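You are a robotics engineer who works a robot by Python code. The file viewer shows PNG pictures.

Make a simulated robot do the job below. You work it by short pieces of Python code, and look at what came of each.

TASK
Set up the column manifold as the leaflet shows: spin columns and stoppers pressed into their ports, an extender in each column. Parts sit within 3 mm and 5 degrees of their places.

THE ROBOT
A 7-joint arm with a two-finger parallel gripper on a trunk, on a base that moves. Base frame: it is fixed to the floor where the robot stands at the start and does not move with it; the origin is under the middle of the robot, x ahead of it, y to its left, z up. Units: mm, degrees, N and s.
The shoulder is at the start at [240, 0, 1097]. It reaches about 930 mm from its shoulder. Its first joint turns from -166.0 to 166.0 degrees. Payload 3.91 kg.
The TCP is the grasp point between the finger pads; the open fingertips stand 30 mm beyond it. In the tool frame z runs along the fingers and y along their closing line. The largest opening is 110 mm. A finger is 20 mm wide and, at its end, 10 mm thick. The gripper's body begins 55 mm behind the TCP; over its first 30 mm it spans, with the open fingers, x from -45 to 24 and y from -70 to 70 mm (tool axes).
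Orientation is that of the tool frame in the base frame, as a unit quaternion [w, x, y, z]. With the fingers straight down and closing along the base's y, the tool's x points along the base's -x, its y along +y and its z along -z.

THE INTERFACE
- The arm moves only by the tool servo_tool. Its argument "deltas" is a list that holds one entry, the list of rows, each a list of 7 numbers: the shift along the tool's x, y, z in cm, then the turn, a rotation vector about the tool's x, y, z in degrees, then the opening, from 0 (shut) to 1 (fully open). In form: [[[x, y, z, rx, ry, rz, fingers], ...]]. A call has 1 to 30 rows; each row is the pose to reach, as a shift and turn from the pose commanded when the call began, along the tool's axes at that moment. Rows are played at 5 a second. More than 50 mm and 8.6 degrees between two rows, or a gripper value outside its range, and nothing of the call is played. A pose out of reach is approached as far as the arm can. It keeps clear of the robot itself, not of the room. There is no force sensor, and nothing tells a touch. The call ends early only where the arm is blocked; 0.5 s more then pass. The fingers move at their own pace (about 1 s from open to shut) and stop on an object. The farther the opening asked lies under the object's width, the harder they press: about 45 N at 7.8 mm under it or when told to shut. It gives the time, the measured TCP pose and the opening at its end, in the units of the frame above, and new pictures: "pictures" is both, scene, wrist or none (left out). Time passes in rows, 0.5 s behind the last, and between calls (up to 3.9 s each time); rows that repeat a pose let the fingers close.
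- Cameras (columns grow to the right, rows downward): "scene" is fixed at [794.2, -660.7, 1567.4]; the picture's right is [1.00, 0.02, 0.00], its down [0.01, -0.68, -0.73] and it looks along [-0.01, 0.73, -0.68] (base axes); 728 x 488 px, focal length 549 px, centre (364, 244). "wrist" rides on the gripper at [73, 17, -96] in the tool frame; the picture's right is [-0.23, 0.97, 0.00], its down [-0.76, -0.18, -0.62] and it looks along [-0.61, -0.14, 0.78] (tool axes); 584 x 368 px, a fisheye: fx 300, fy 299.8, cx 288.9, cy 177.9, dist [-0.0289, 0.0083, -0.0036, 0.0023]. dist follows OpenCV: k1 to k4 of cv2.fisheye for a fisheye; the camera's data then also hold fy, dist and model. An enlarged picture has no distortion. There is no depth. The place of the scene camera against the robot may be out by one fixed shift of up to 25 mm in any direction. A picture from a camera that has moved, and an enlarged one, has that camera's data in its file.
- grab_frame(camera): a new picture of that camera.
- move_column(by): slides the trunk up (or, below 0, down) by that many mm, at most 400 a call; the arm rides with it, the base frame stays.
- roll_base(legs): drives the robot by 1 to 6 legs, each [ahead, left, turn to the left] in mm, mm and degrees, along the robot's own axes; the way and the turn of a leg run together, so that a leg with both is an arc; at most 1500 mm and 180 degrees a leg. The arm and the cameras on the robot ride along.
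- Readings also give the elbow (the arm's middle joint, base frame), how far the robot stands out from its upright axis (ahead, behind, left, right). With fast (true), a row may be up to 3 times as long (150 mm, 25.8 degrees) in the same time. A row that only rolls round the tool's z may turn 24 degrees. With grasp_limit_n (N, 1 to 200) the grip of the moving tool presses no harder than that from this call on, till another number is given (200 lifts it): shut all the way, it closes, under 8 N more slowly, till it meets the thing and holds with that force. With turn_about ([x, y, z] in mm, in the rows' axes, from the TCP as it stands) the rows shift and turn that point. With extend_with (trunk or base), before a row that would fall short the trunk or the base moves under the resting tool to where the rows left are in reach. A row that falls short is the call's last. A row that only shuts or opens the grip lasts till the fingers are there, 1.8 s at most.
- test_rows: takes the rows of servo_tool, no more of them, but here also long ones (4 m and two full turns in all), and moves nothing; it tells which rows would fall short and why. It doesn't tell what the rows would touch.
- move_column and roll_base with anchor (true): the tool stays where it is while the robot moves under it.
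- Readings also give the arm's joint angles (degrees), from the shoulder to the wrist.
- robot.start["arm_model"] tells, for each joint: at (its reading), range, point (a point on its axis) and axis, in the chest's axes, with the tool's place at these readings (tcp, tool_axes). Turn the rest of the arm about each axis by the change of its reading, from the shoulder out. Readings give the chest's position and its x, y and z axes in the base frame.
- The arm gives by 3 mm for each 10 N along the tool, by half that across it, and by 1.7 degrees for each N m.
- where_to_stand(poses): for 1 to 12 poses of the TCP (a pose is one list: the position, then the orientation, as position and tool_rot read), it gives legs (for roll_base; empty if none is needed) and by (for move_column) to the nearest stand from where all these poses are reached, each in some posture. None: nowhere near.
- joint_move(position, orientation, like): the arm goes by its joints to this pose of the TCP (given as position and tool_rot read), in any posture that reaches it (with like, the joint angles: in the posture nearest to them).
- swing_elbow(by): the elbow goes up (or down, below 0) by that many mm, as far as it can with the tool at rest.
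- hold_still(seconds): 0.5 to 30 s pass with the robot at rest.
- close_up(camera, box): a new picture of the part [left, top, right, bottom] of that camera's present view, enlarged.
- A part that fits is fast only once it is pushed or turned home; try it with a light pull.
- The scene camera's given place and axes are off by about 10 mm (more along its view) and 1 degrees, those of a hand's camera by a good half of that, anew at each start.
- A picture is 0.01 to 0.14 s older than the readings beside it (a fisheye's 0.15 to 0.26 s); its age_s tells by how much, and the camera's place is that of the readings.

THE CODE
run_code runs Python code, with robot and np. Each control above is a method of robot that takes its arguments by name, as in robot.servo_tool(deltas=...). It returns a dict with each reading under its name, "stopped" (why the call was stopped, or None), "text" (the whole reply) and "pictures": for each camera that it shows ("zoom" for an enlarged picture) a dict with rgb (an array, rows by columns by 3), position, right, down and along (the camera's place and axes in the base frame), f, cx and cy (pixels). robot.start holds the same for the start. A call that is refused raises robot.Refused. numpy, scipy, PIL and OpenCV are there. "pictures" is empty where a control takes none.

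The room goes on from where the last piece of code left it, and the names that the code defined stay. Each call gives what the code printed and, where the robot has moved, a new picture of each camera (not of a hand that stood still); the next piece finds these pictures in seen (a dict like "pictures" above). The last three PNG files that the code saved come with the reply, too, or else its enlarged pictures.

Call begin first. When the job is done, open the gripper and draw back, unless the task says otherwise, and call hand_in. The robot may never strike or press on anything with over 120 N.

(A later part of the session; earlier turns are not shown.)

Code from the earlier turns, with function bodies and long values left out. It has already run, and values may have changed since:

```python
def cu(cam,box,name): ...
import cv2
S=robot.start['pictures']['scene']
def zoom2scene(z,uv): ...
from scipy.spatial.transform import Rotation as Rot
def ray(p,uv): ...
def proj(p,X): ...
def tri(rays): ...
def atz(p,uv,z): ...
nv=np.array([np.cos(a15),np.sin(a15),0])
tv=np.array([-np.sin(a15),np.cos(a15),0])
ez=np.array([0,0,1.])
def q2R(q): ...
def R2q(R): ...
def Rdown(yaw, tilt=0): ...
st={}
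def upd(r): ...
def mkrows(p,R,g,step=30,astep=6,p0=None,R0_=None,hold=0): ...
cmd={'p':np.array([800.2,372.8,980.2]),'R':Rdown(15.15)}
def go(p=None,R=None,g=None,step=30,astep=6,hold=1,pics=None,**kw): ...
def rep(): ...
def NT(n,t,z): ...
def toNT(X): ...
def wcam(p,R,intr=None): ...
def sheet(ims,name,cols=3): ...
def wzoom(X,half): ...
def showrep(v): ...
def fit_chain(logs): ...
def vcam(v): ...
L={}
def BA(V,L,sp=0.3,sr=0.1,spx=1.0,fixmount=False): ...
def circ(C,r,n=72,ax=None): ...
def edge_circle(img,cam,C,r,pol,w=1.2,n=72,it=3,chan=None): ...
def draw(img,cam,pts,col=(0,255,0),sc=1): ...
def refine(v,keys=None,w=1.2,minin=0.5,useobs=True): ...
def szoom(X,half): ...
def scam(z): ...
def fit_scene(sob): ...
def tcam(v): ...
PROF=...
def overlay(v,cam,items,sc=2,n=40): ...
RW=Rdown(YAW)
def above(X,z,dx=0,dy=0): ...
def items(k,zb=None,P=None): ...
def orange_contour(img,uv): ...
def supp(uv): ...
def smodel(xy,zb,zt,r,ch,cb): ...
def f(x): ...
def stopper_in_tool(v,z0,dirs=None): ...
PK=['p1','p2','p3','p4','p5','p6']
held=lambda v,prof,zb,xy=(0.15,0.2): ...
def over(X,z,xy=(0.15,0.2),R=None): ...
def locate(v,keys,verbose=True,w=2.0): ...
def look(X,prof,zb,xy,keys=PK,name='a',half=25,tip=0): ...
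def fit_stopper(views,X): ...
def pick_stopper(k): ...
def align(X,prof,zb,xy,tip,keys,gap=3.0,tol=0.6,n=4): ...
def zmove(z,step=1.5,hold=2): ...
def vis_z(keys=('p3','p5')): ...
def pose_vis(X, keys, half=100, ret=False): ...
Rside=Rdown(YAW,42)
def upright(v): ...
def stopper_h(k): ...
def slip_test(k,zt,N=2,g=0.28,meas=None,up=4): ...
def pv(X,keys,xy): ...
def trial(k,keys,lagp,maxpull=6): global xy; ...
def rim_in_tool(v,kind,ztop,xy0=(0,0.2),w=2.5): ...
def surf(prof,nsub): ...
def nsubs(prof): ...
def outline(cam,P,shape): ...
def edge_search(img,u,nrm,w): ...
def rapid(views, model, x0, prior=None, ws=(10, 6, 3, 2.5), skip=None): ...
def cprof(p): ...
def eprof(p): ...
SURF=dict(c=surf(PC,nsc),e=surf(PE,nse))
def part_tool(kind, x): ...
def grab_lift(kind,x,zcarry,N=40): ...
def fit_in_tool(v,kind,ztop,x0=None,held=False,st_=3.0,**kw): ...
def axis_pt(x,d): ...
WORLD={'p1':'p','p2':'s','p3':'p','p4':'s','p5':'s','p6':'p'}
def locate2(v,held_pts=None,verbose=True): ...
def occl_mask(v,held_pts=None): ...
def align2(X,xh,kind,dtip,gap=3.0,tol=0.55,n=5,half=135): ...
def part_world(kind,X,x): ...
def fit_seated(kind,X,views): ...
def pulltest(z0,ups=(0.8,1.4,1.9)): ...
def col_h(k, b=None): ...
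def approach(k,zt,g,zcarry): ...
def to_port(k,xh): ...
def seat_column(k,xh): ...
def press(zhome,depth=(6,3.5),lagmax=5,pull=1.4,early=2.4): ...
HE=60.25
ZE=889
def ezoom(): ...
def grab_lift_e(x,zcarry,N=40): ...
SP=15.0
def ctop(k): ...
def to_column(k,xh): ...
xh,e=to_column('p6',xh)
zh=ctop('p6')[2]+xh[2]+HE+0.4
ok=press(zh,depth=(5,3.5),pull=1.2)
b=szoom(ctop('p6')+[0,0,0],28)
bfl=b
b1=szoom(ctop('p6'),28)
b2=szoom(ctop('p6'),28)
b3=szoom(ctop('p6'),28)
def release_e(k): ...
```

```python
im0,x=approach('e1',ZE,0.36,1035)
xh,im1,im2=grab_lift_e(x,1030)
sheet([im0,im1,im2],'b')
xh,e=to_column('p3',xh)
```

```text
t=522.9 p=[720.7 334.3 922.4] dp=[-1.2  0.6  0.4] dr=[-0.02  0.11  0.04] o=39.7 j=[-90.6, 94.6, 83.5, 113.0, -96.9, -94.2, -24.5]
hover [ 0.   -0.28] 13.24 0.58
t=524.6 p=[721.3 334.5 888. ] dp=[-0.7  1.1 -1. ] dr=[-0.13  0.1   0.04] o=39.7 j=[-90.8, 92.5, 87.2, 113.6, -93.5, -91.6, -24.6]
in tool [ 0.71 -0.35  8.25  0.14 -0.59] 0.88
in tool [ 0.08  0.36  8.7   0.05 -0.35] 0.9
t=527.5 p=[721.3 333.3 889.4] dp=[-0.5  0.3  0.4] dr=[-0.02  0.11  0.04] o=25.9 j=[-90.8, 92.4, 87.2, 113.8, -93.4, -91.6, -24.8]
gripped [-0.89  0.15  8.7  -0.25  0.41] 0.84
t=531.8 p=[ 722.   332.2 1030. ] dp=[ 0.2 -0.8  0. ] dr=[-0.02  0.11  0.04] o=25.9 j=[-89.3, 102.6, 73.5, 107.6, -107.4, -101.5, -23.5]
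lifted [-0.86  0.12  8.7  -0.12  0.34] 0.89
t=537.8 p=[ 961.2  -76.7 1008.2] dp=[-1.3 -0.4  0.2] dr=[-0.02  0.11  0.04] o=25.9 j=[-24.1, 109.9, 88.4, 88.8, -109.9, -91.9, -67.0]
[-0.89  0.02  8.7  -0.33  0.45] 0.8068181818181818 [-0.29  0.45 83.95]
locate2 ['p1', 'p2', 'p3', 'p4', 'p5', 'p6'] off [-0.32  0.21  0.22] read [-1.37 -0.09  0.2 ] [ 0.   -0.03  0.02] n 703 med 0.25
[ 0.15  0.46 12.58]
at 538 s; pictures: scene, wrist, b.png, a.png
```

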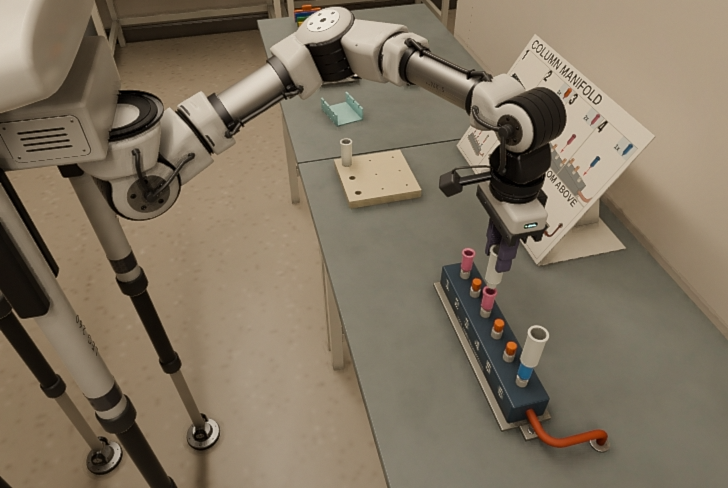

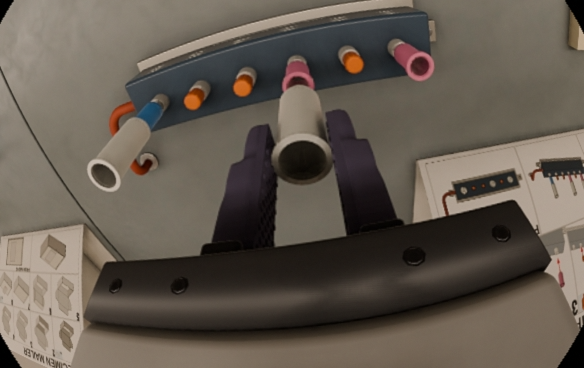

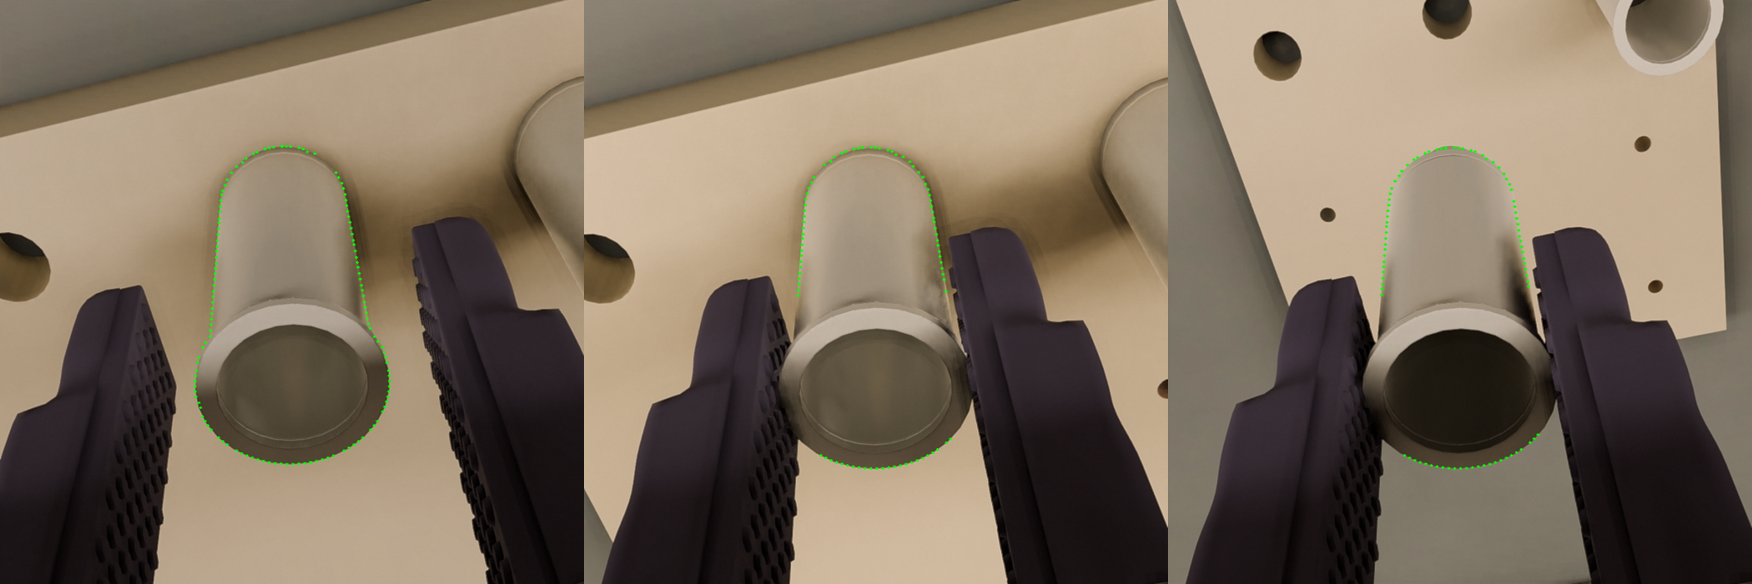

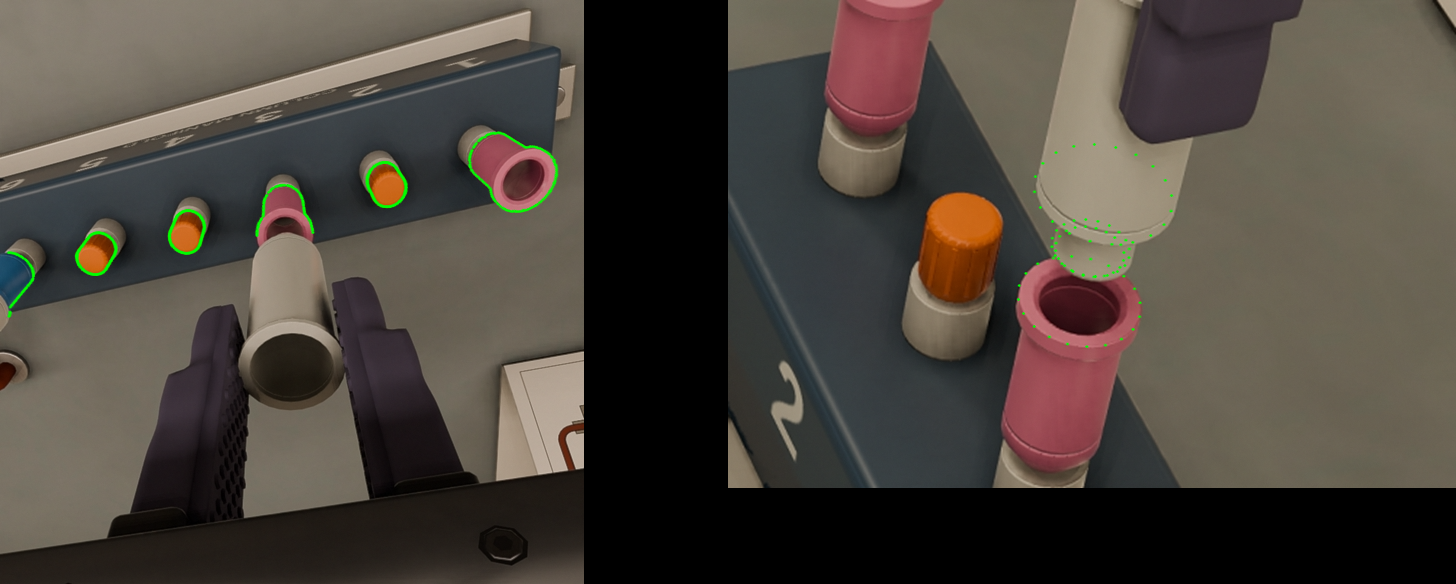

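```python
def seat_ext(k,xh,e):
    go(cmd['p']-0.8*np.array([e[0],e[1],0]),hold=0)
    e,w=align2(ctop(k),xh,'e',HE+SP,gap=3.5,tol=0.5,n=5)
    zh=ctop(k)[2]+xh[2]+HE
    for d in (13,10,7,4):
        lag=zmove(zh+d)
        if lag>2.3: print('resists'); zmove(zh+22); return False
    for d in (1.5,-1,-3,-5): zmove(zh+d,step=1)
    z0=st['p'][2]; print('stop',z0,'expected',round(zh,1))
    if abs(z0-zh)>2: return False
    zmove((z0+zh)/2-1.0,step=1)
    release_e(k); return True
print(seat_ext('p3',xh,e))
```

```text
locate2 ['p1', 'p2', 'p3', 'p4', 'p5', 'p6'] off [-0.37 -0.3  -0.11] read [ 0.15 -1.44 -0.04] [ 0.01  0.01 -0.  ] n 674 med 0.25
  tip err [-0.06 -0.39  3.89]
  cmd 993.6 read 992.8 lag -0.8 dxy [-1.1  0.5] dr [-0.02  0.11  0.04] o 25.9
  cmd 990.6 read 989.5 lag -1.1 dxy [-0.9 -0.1] dr [-0.02  0.11  0.04] o 25.9
  cmd 987.6 read 987.1 lag -0.5 dxy [-0.6  0.2] dr [-0.02  0.11  0.04] o 25.9
  cmd 984.6 read 983.7 lag -0.9 dxy [-1.3  0.5] dr [-0.02  0.11  0.04] o 25.9
  cmd 982.1 read 982.5 lag 0.4 dxy [0.2 0.5] dr [-0.24  0.08  0.04] o 25.9
  cmd 979.6 read 980.2 lag 0.6 dxy [-0.3 -0.2] dr [-0.11 -0.02  0.04] o 25.9
  cmd 977.6 read 980.2 lag 2.6 dxy [-0.4 -0. ] dr [-0.23 -0.03  0.04] o 25.9
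  cmd 975.6 read 980.2 lag 4.6 dxy [-0.4 -0.1] dr [-0.1  -0.13  0.04] o 25.9
stop 980.2 expected 980.6
  cmd 979.4 read 980.2 lag 0.8 dxy [-0.3 -0.2] dr [-0.11 -0.02  0.04] o 25.9
t=553.0 p=[ 961.2  -76.8 1035.6] dp=[-1.3 -0.2  0.6] dr=[-0.11 -0.02  0.04] o=39.7 j=[-23.9, 111.8, 86.6, 86.8, -111.7, -94.2, -66.1]
locate2 ['p1', 'p2', 'p3', 'p4', 'p5', 'p6'] off [-0.3   0.53  0.18] read [-1.27  0.19  0.6 ] [ 0.01 -0.03  0.04] n 694 med 0.25
extender tilt x,y, dz, dx, dy [ 0.01  0.07  0.09  0.2  -0.08] 1.0
column [-0.39  0.13]
True
at 553 s; pictures: scene, wrist, a.png
```

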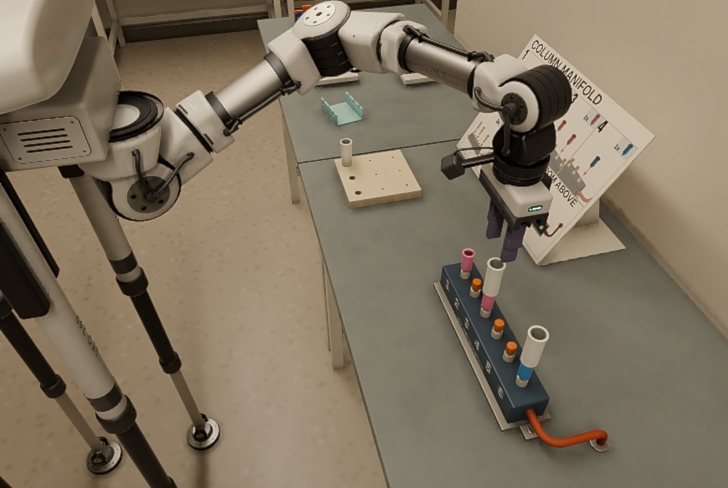

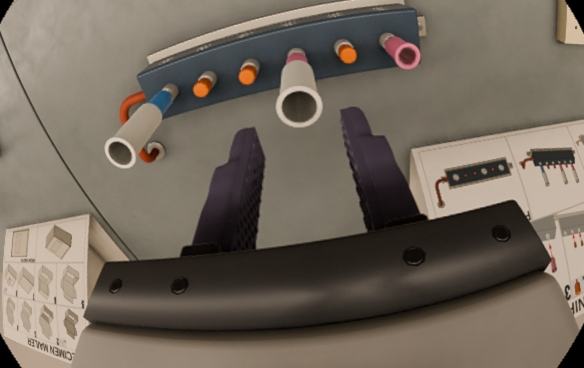

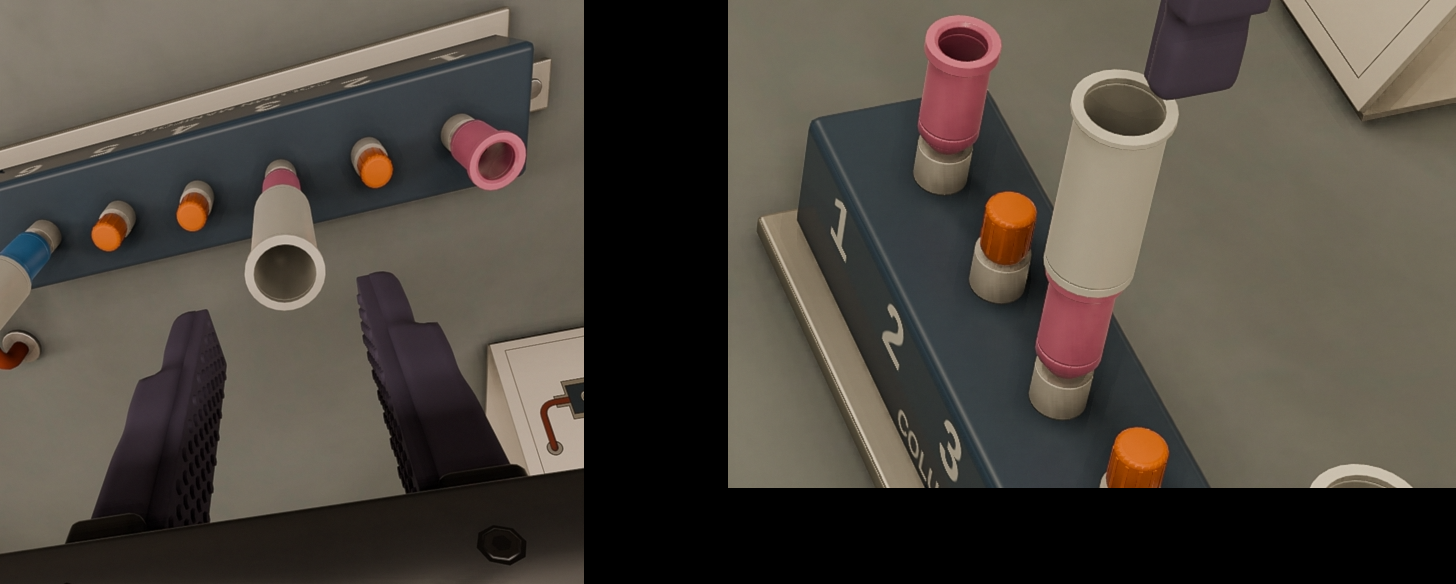

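```python
im0,x=approach('e2',ZE,0.36,1035)
xh,im1,im2=grab_lift_e(x,1030)
sheet([im0,im1,im2],'b')
xh,e=to_column('p1',xh)
```

```text
t=558.9 p=[706.9 386.9 920.3] dp=[ 0.5  0.5 -1.7] dr=[-0.11 -0.02  0.04] o=39.7 j=[-93.0, 97.0, 86.3, 106.4, -97.9, -91.5, -15.5]
hover [0.38 0.2 ] 13.39 0.58
t=560.6 p=[703.9 387.3 888.6] dp=[-2.3  1.  -0.4] dr=[-0.11 -0.02  0.04] o=39.7 j=[-93.2, 95.1, 89.5, 107.3, -95.1, -89.0, -15.8]
in tool [-0.4   0.44  8.55 -0.01 -0.12] 0.84
t=563.0 p=[703.9 387.3 888.6] dp=[-2.3  1.  -0.4] dr=[-0.11 -0.02  0.04] o=25.6 j=[-93.2, 95.1, 89.5, 107.3, -95.1, -89.0, -15.7]
gripped [-0.81  0.12  8.55 -0.33  0.05] 0.85
t=567.0 p=[ 706.4  386.9 1030.2] dp=[0.2 0.6 0.2] dr=[-0.11 -0.02  0.04] o=25.6 j=[-92.1, 104.2, 76.6, 101.0, -106.8, -100.0, -13.7]
lifted [-0.84  0.24  8.55 -0.22  0.28] 0.9
t=572.8 p=[ 936.1    6.9 1007.9] dp=[-1.5 -1.5 -0.1] dr=[-0.11 -0.02  0.04] o=25.6 j=[-36.9, 108.6, 85.3, 95.9, -109.1, -92.5, -61.9]
[-0.82  0.11  8.55 -0.36  0.2 ] 0.7912087912087912 [-0.56  0.58 83.8 ]
locate2 ['p1', 'p2', 'p3', 'p4'] off [ 0.06 -0.62  0.16] read [-1.85 -1.03 -0.1 ] [-0.03 -0.04  0.  ] n 382 med 0.26
[ 0.8  -0.28 12.67]
at 573 s; pictures: scene, wrist, b.png, a.png
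```

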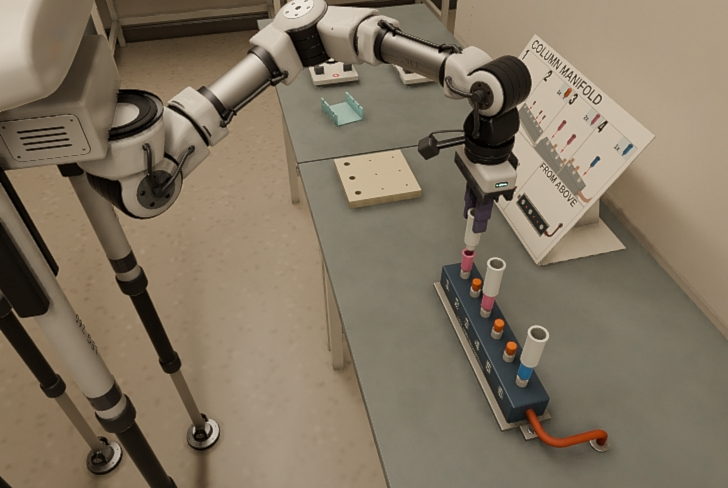

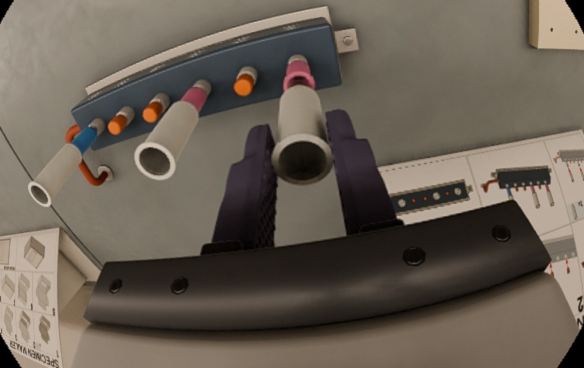

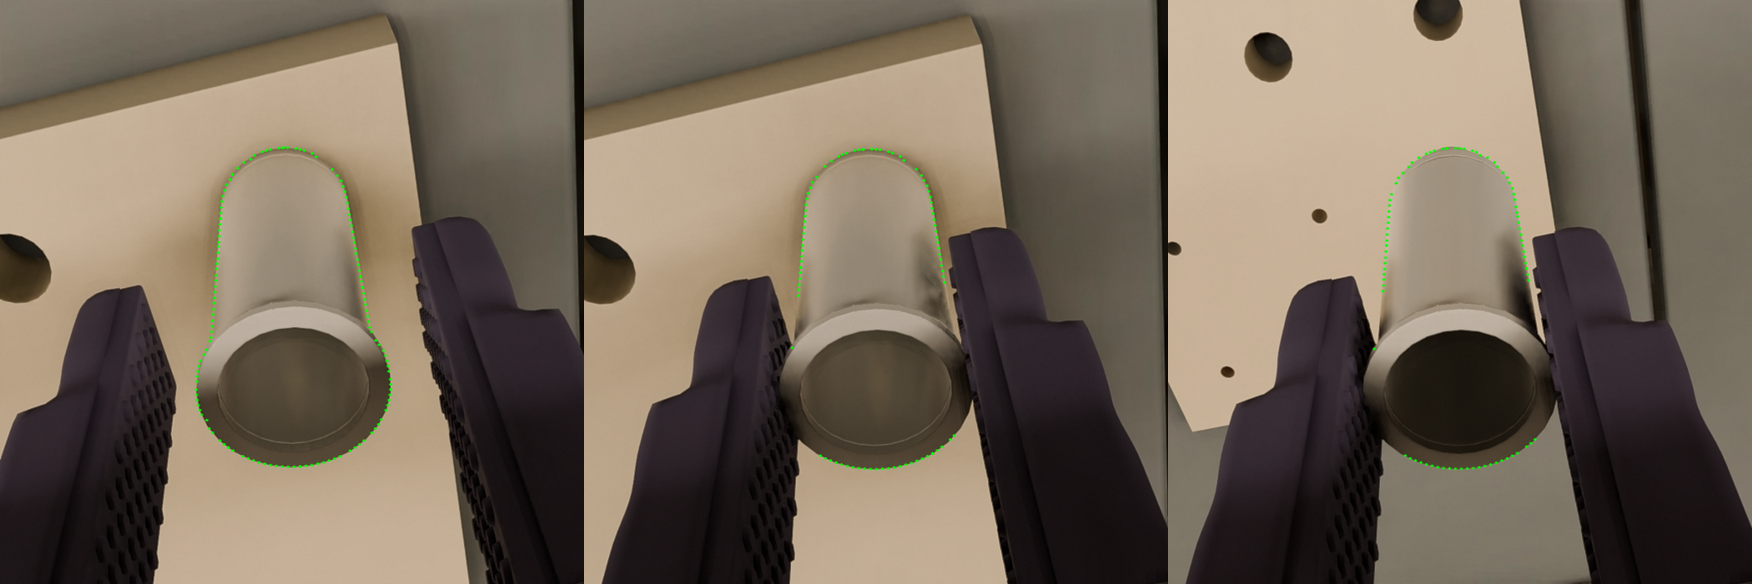

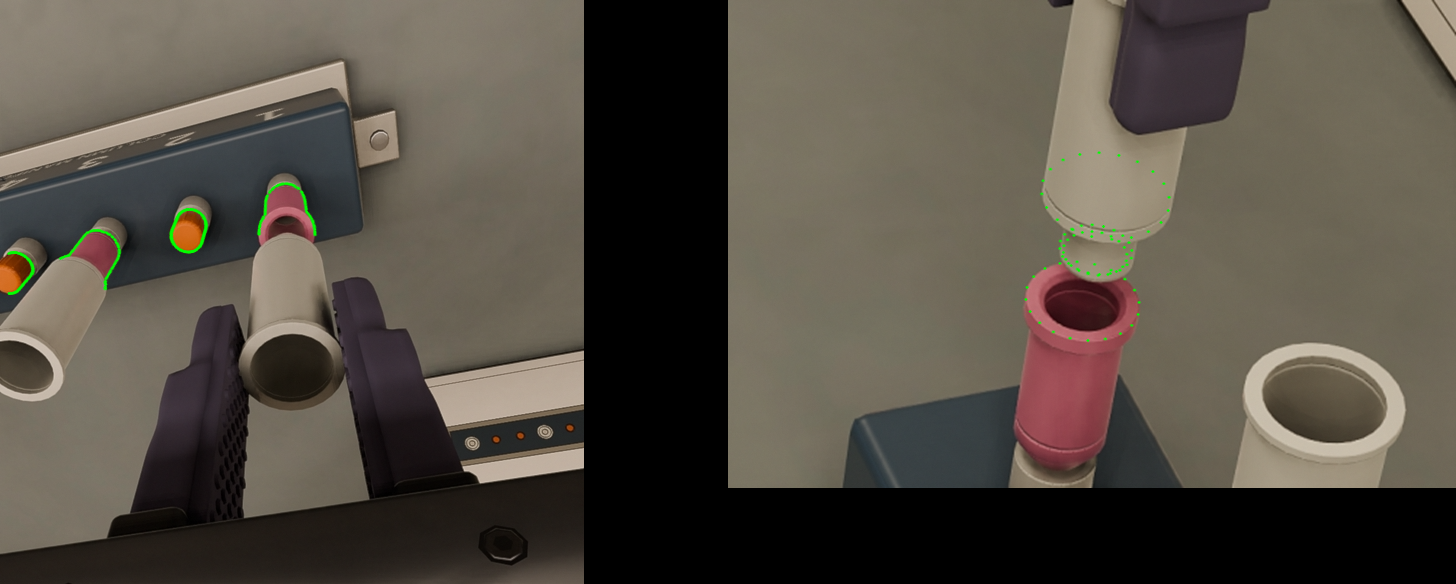

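```python
print(seat_ext('p1',xh,e))
```

```text
locate2 ['p1', 'p2', 'p3', 'p4'] off [ 0.62  0.72 -0.16] read [-0.22  0.86 -0.29] [-0.03 -0.02 -0.02] n 346 med 0.27
  tip err [0.7  1.29 3.84]
locate2 ['p1', 'p2', 'p3', 'p4'] off [ 0.    0.88 -0.17] read [-1.56  2.68 -0.39] [-0.06 -0.03 -0.01] n 342 med 0.27
  tip err [-0.41  0.5   3.83]
locate2 ['p1', 'p2', 'p3', 'p4'] off [ 0.69  0.03 -0.57] read [-0.32  0.24 -0.89] [-0.05 -0.03 -0.01] n 346 med 0.31
  tip err [ 0.56 -0.7   3.43]
locate2 ['p1', 'p2', 'p3', 'p4'] off [-0.23 -0.07  0.48] read [-0.32  0.58  0.51] [-0.02 -0.01 -0.02] n 346 med 0.26
  tip err [-0.77 -0.24  4.48]
locate2 ['p1', 'p2', 'p3', 'p4'] off [ 0.83  0.37 -1.73] read [ 0.31  0.51 -1.99] [-0.05 -0.02 -0.02] n 342 med 0.26
  tip err [0.83 0.32 2.27]
  cmd 993.5 read 992.3 lag -1.2 dxy [-1.1 -0.5] dr [-0.11 -0.02  0.04] o 25.6
  cmd 990.5 read 990.1 lag -0.4 dxy [-0.2  1.1] dr [-0.11 -0.02  0.04] o 25.6
  cmd 987.5 read 988.5 lag 1.0 dxy [-0.4 -0.1] dr [-0.11 -0.02  0.04] o 25.6
  cmd 984.5 read 984.3 lag -0.2 dxy [-0.3  0.5] dr [-0.11 -0.02  0.04] o 25.6
  cmd 982.0 read 981.4 lag -0.6 dxy [-0.8 -0.3] dr [-0.11 -0.02  0.04] o 25.6
  cmd 979.5 read 979.6 lag 0.1 dxy [-1.   0.8] dr [-0.11 -0.02  0.04] o 25.6
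  cmd 977.5 read 979.6 lag 2.1 dxy [-1.2  0.8] dr [-0.1  -0.13  0.04] o 25.6
  cmd 975.5 read 979.6 lag 4.1 dxy [-1.2  0.8] dr [-0.19 -0.26  0.04] o 25.6
stop 979.6 expected 980.5
  cmd 979.0 read 979.6 lag 0.6 dxy [-0.6  0.6] dr [-0.13  0.1  -0.07] o 25.6
t=591.0 p=[ 937.1    8.1 1033.9] dp=[ 0.1  0.3 -1.1] dr=[-0.24  0.08 -0.07] o=39.6 j=[-36.7, 110.3, 83.3, 94.1, -111.0, -94.7, -61.1]
locate2 ['p1', 'p2', 'p3', 'p4'] off [ 0.27 -0.21 -1.03] read [ 0.13  0.24 -1.1 ] [-0.03 -0.01  0.  ] n 419 med 0.25
extender tilt x,y, dz, dx, dy [ 0.08 -0.04  0.23 -0.15 -0.15] 0.97
column [-0.62 -0.03]
True
at 591 s; pictures: scene, wrist, a.png
```

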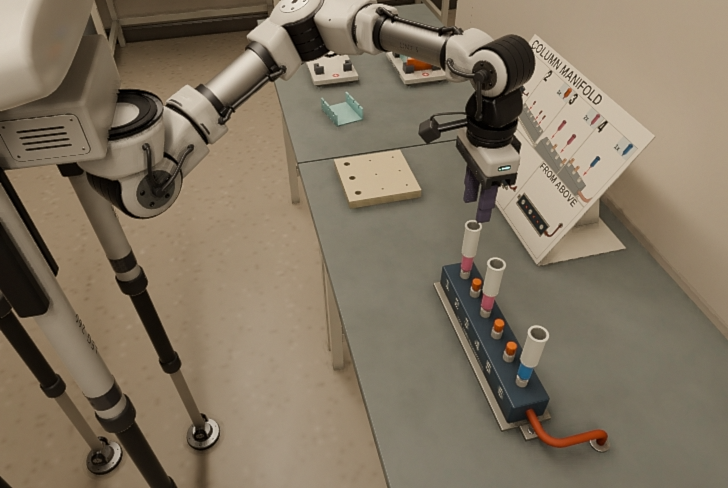

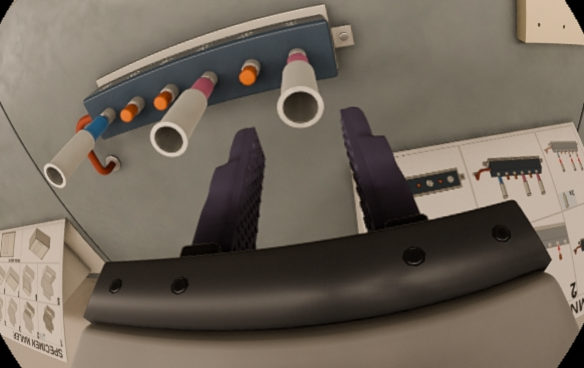

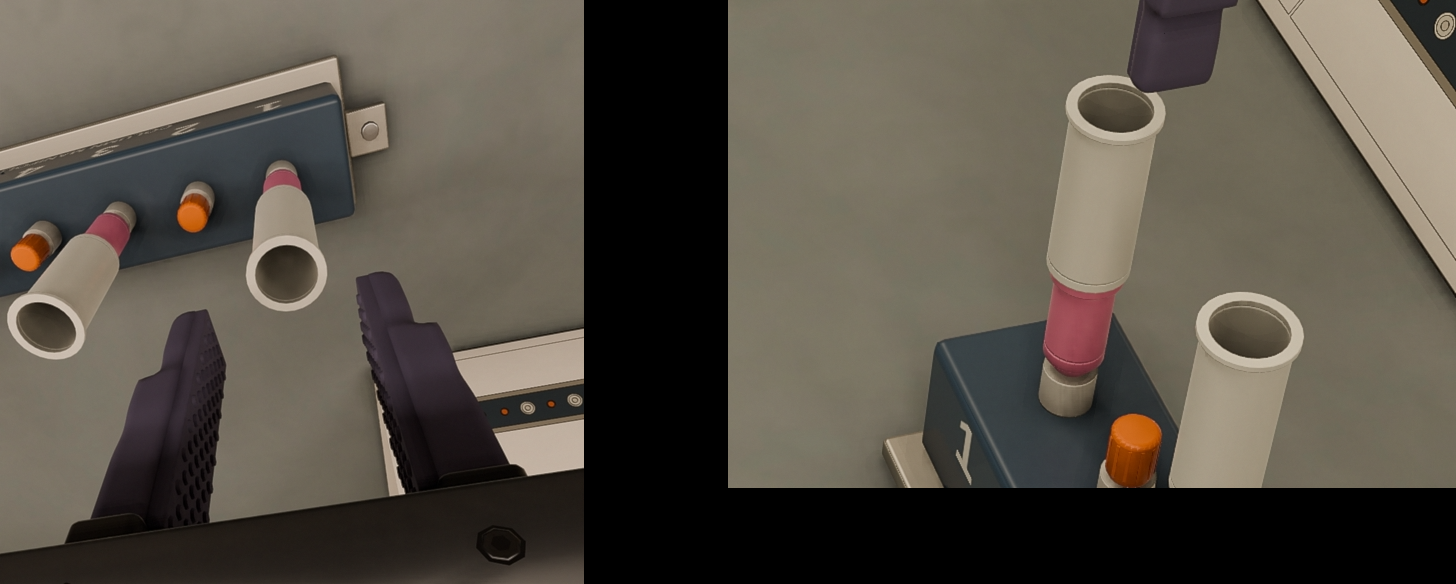

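```python
go(NT(800,-300,1040),RW,step=20,hold=0)
go(NT(800,-345,990),Rside,g=1.0,step=20,hold=0)
go(NT(812,-345,872),Rside,step=15,hold=3); rep()
ims=[]
for k in PK:
    v=wzoom(L[k]+[0,0,3],22); ims.append(cv2.resize(upright(v),(480,480),interpolation=cv2.INTER_AREA))
sheet(ims,'a',3)
print({k:stopper_h(k)[0] for k in ('p2','p4','p5')},{k:col_h(k)[0] for k in ('p1','p3','p6')})
```

```text
t=597.0 p=[ 873.1 -120.9  873. ] dp=[-0.7  0.7  1. ] dr=[-0.19  0.05 -0.2 ] o=110.3 j=[-23.4, 100.4, 102.3, 131.9, -50.5, -90.1, -114.8]
{'p2': 0.13, 'p4': 0.23, 'p5': -0.01} {'p1': array([-0.67,  0.01]), 'p3': array([-0.42,  0.18]), 'p6': array([-0.86,  0.62])}
at 597 s; pictures: scene, wrist, a.png
```

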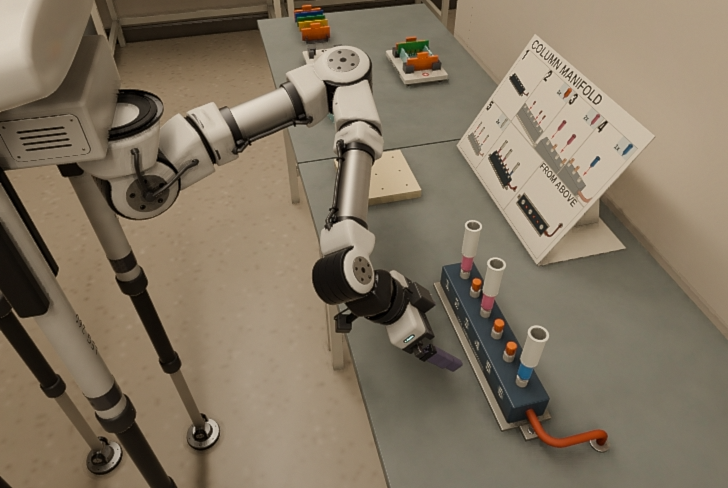

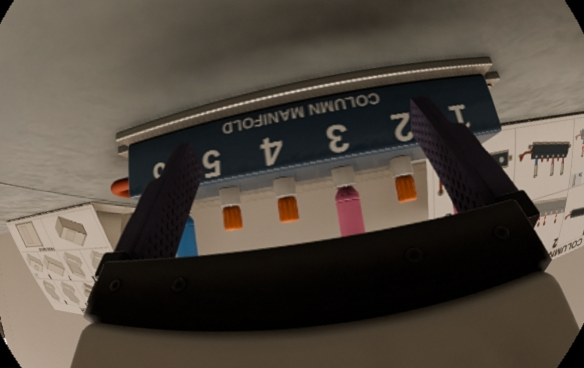

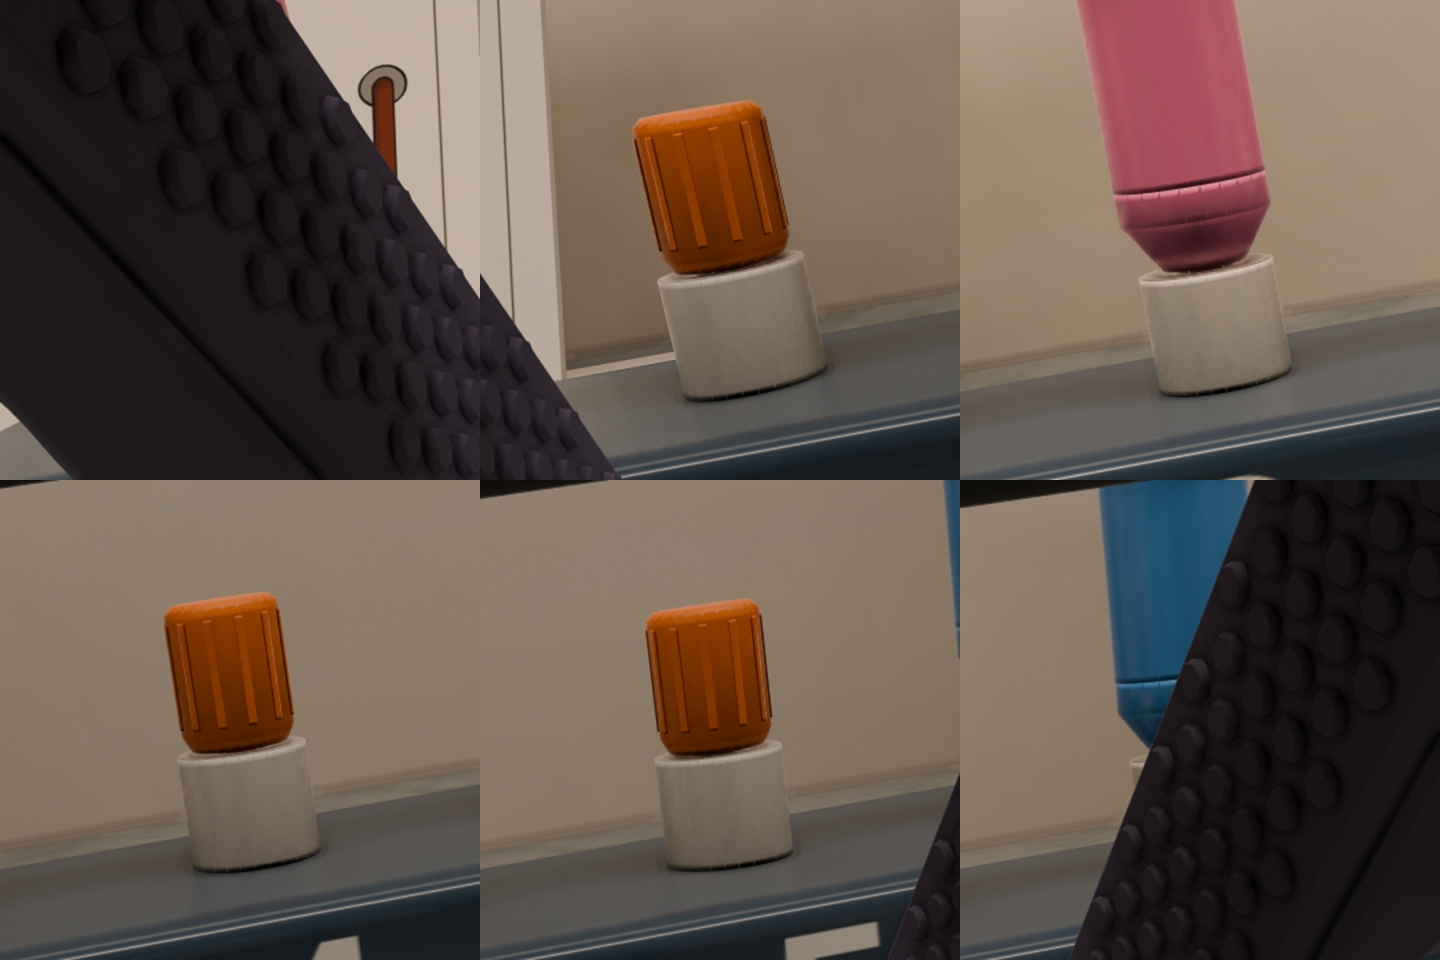

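```python
def seat_side(k):
    v=wzoom(L[k]+[0,0,3],26); v['bp']=v['p'].copy(); c=vcam(v); kind=WORLD[k].lower()
    S_=surf(PROF['s'],nsubs(PROF['s'])) if kind=='s' else surf([(5.4,0),(8.73,5.6),(8.73,30)],[7,30])
    def model(x,key):
        sh=tv*x[0]+ez*x[1]
        if key=='port': return SURF['p']+L[k]+sh
        return S_@Rot.from_rotvec(nv*x[4],degrees=True).as_matrix().T+L[k]+sh+tv*x[2]+ez*x[3]
    skip=lambda P,cam:P[:,2]>L[k][2]+22
    x,q,A=rapid([(v['rgb'],c,'port'),(v['rgb'],c,'part')],model,np.zeros(5),prior=lambda x:np.tile(x[2:]*[0.05,0.05,0.02],20),ws=(20,12,6,3,2),skip=skip)
    print(k,kind,'side offset %.2f height %.2f tilt %.2f'%tuple(x[2:]),round(q,2))
    return v
SV={}
for k in PK:
    go(NT(812,toNT(L[k])[1]-8,868),Rside,step=15,hold=3)
    SV[k]=seat_side(k)
sheet([upright(SV[k]) for k in ('p1','p3','p6','p2','p4','p5')],'a',3)
```

```text
p1 c side offset 0.57 height 1.41 tilt 2.62 0.89
p2 s side offset -0.40 height 1.27 tilt 0.41 0.89
p3 c side offset -0.20 height 1.99 tilt 0.38 0.89
p4 s side offset 0.07 height 1.30 tilt -1.14 0.87
p5 s side offset 0.30 height 1.31 tilt -0.07 0.93
p6 c side offset 0.32 height 1.39 tilt 0.34 0.94
at 606 s; pictures: scene, wrist, a.png
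```

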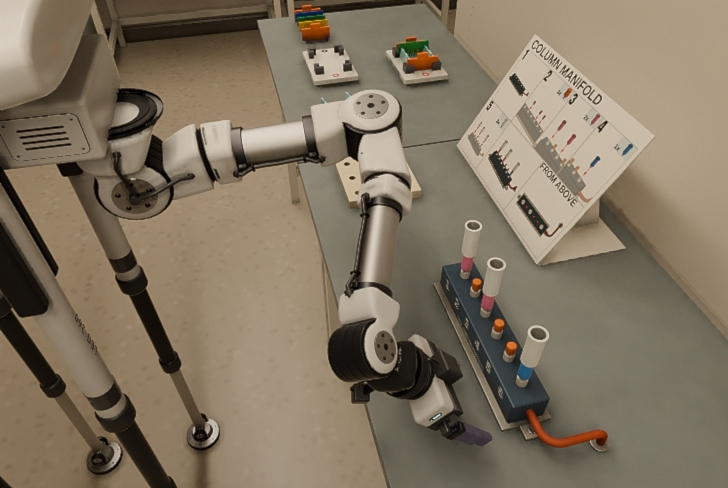

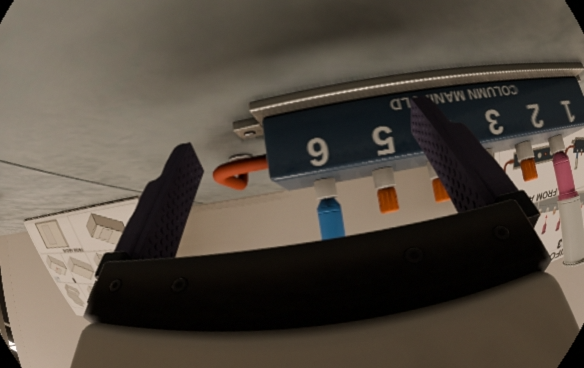

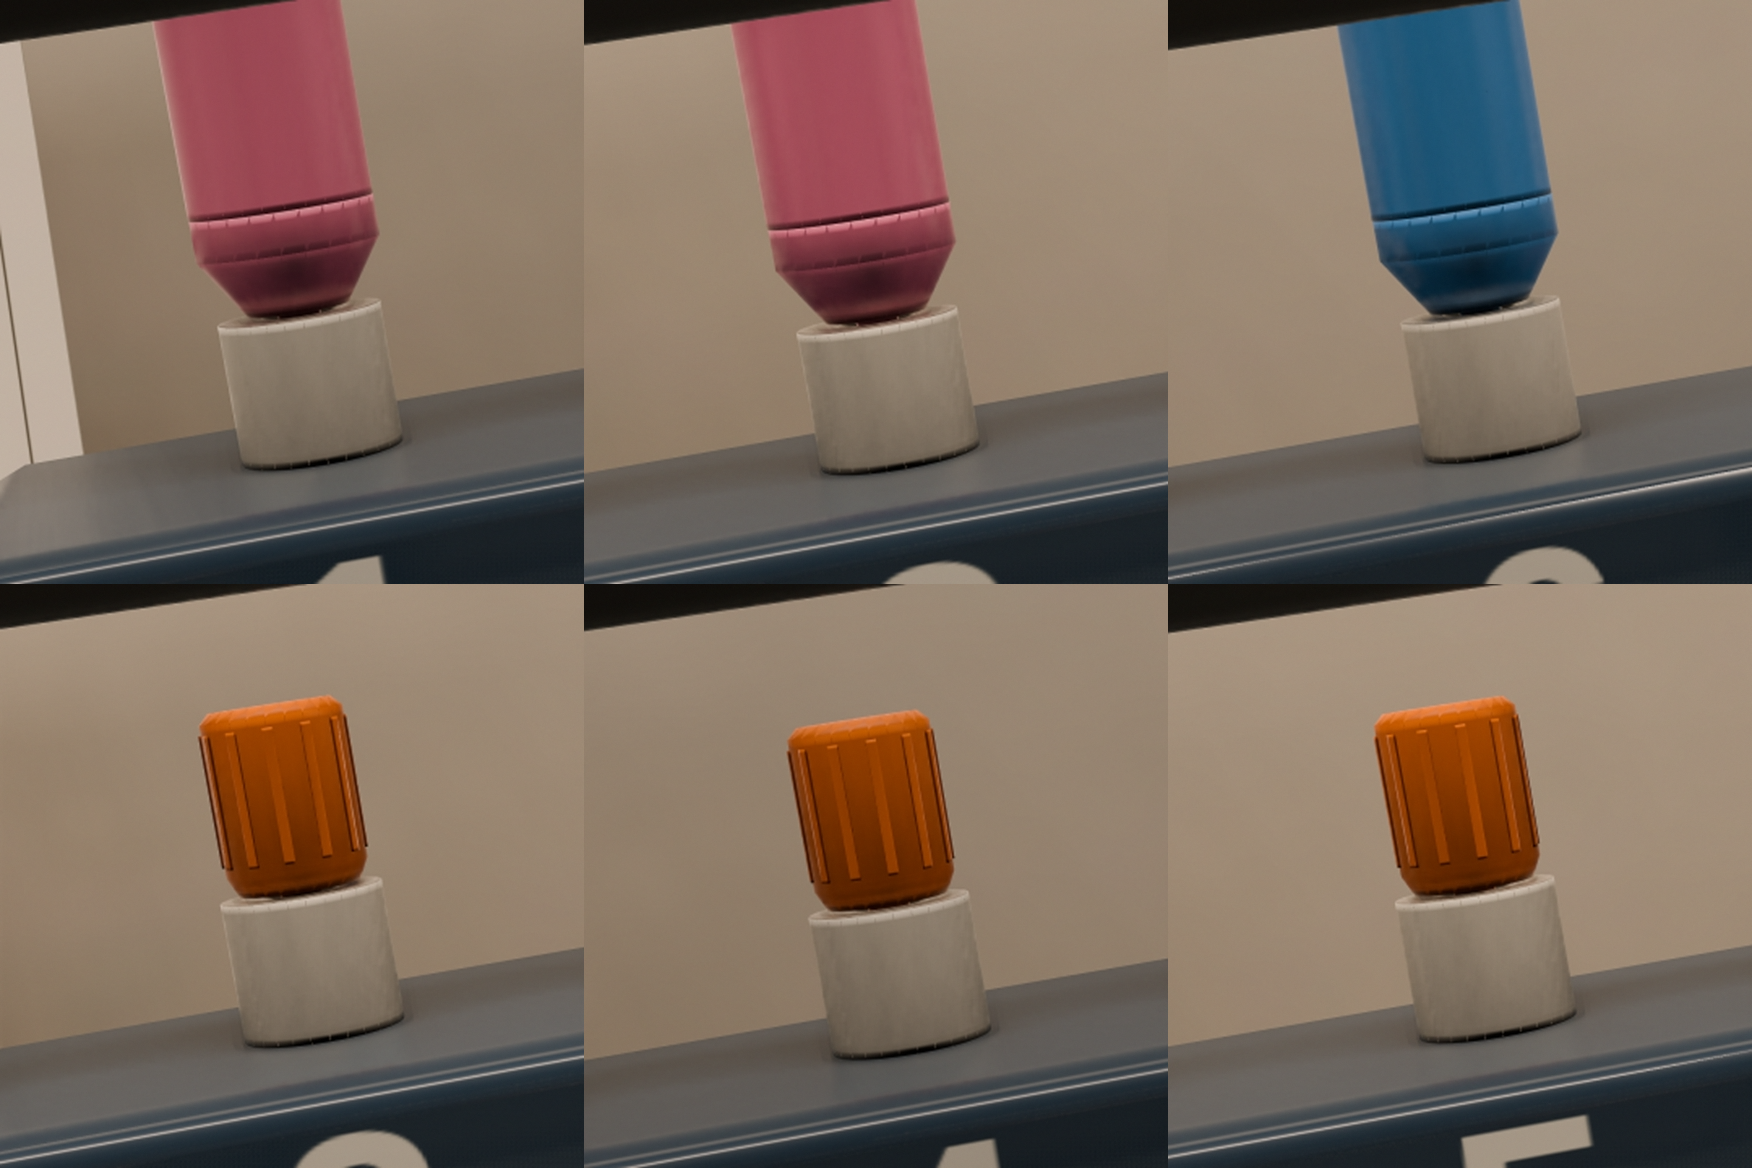

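```python
go(NT(790,-440,1000),Rside,step=15,hold=0)
go(NT(740,-200,1110),RW,step=25,hold=0)
go(NT(680,100,1130),RW,g=1.0,step=30,hold=2); rep()
upd(robot.hold_still(seconds=3))
b=szoom(L['p3']+[0,-20,30],115)
s=robot.grab_frame(camera='scene')['pictures']['scene']['rgb']
d=cv2.absdiff(s,S['rgb'])
for k in ('p1','p3','p6'):
    z=szoom(L[k]+[0,0,50],42)
    x,q,A=rapid([(z['rgb'],scam(z),0)],lambda y,kk:part_world('e',ctop(k),[0,y[0],y[1]])+[y[2],0,0],[0,0,0],ws=(8,5,3,2)); print(k,'extender tilt, dz, dx',x.round(2),round(q,2),'column',col_h(k)[0])
sheet([b,np.clip(d.astype(int)*3,0,255).astype(np.uint8)],'a')
```

```text
t=613.6 p=[ 629.5  272.  1129.8] dp=[-1.  -1.7 -0.2] dr=[-0.13  0.1  -0.07] o=110.3 j=[-102.8, 109.2, 56.9, 116.5, -123.7, -108.3, -26.7]
p1 extender tilt, dz, dx [-0.12  0.01 -0.12] 0.94 column [-0.63 -0.02]
p3 extender tilt, dz, dx [-0.08  0.03  0.32] 0.98 column [-0.33  0.12]
p6 extender tilt, dz, dx [-0.01 -0.69  0.93] 0.89 column [-0.88  0.63]
at 617 s; pictures: scene, wrist, a.png
```

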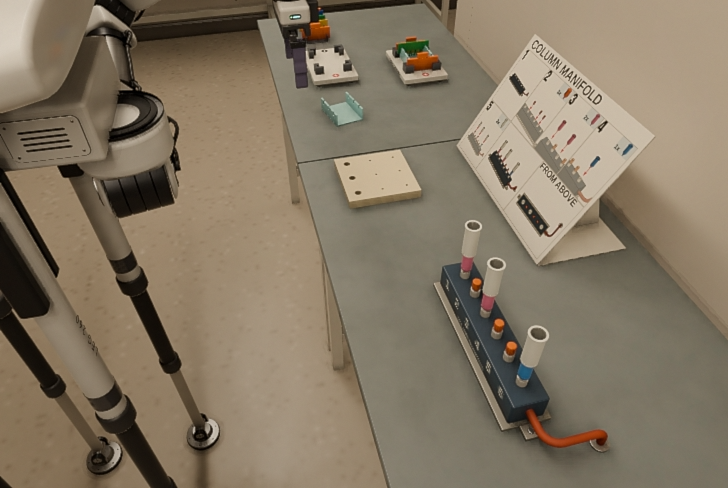

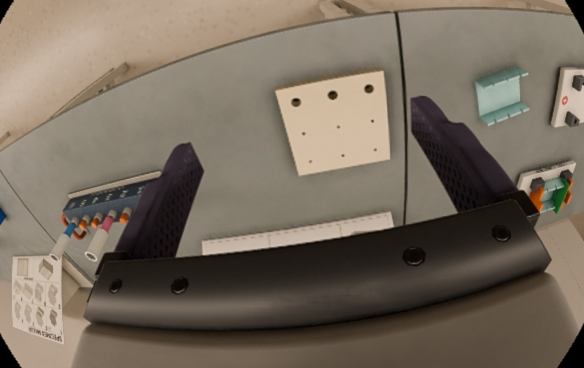

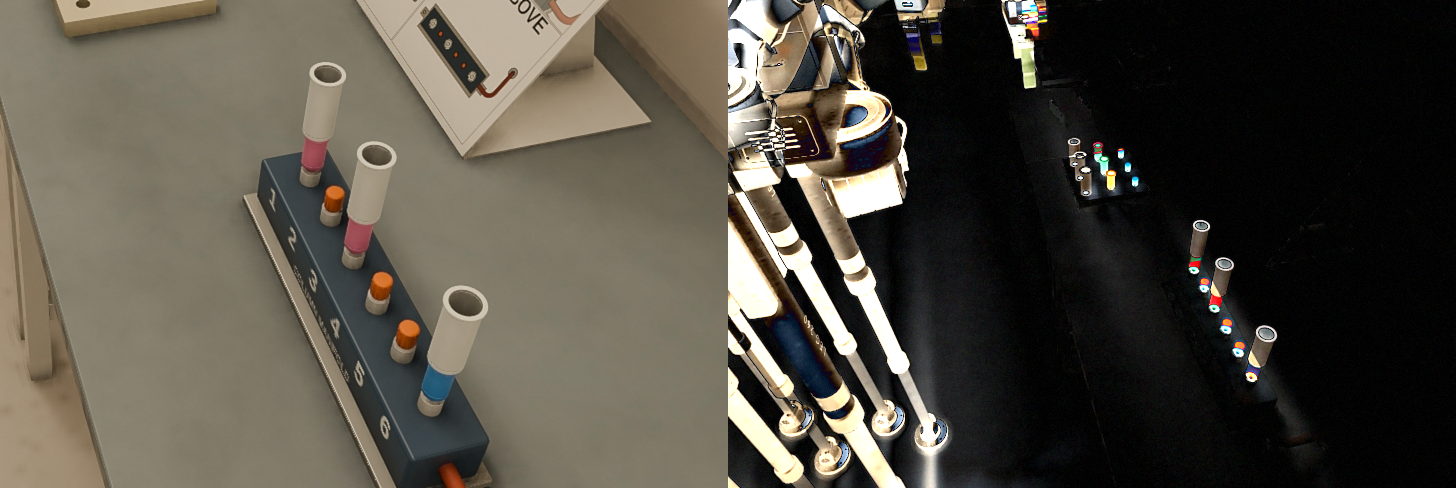

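Request:
hand_in()

```text
Handed in.
```

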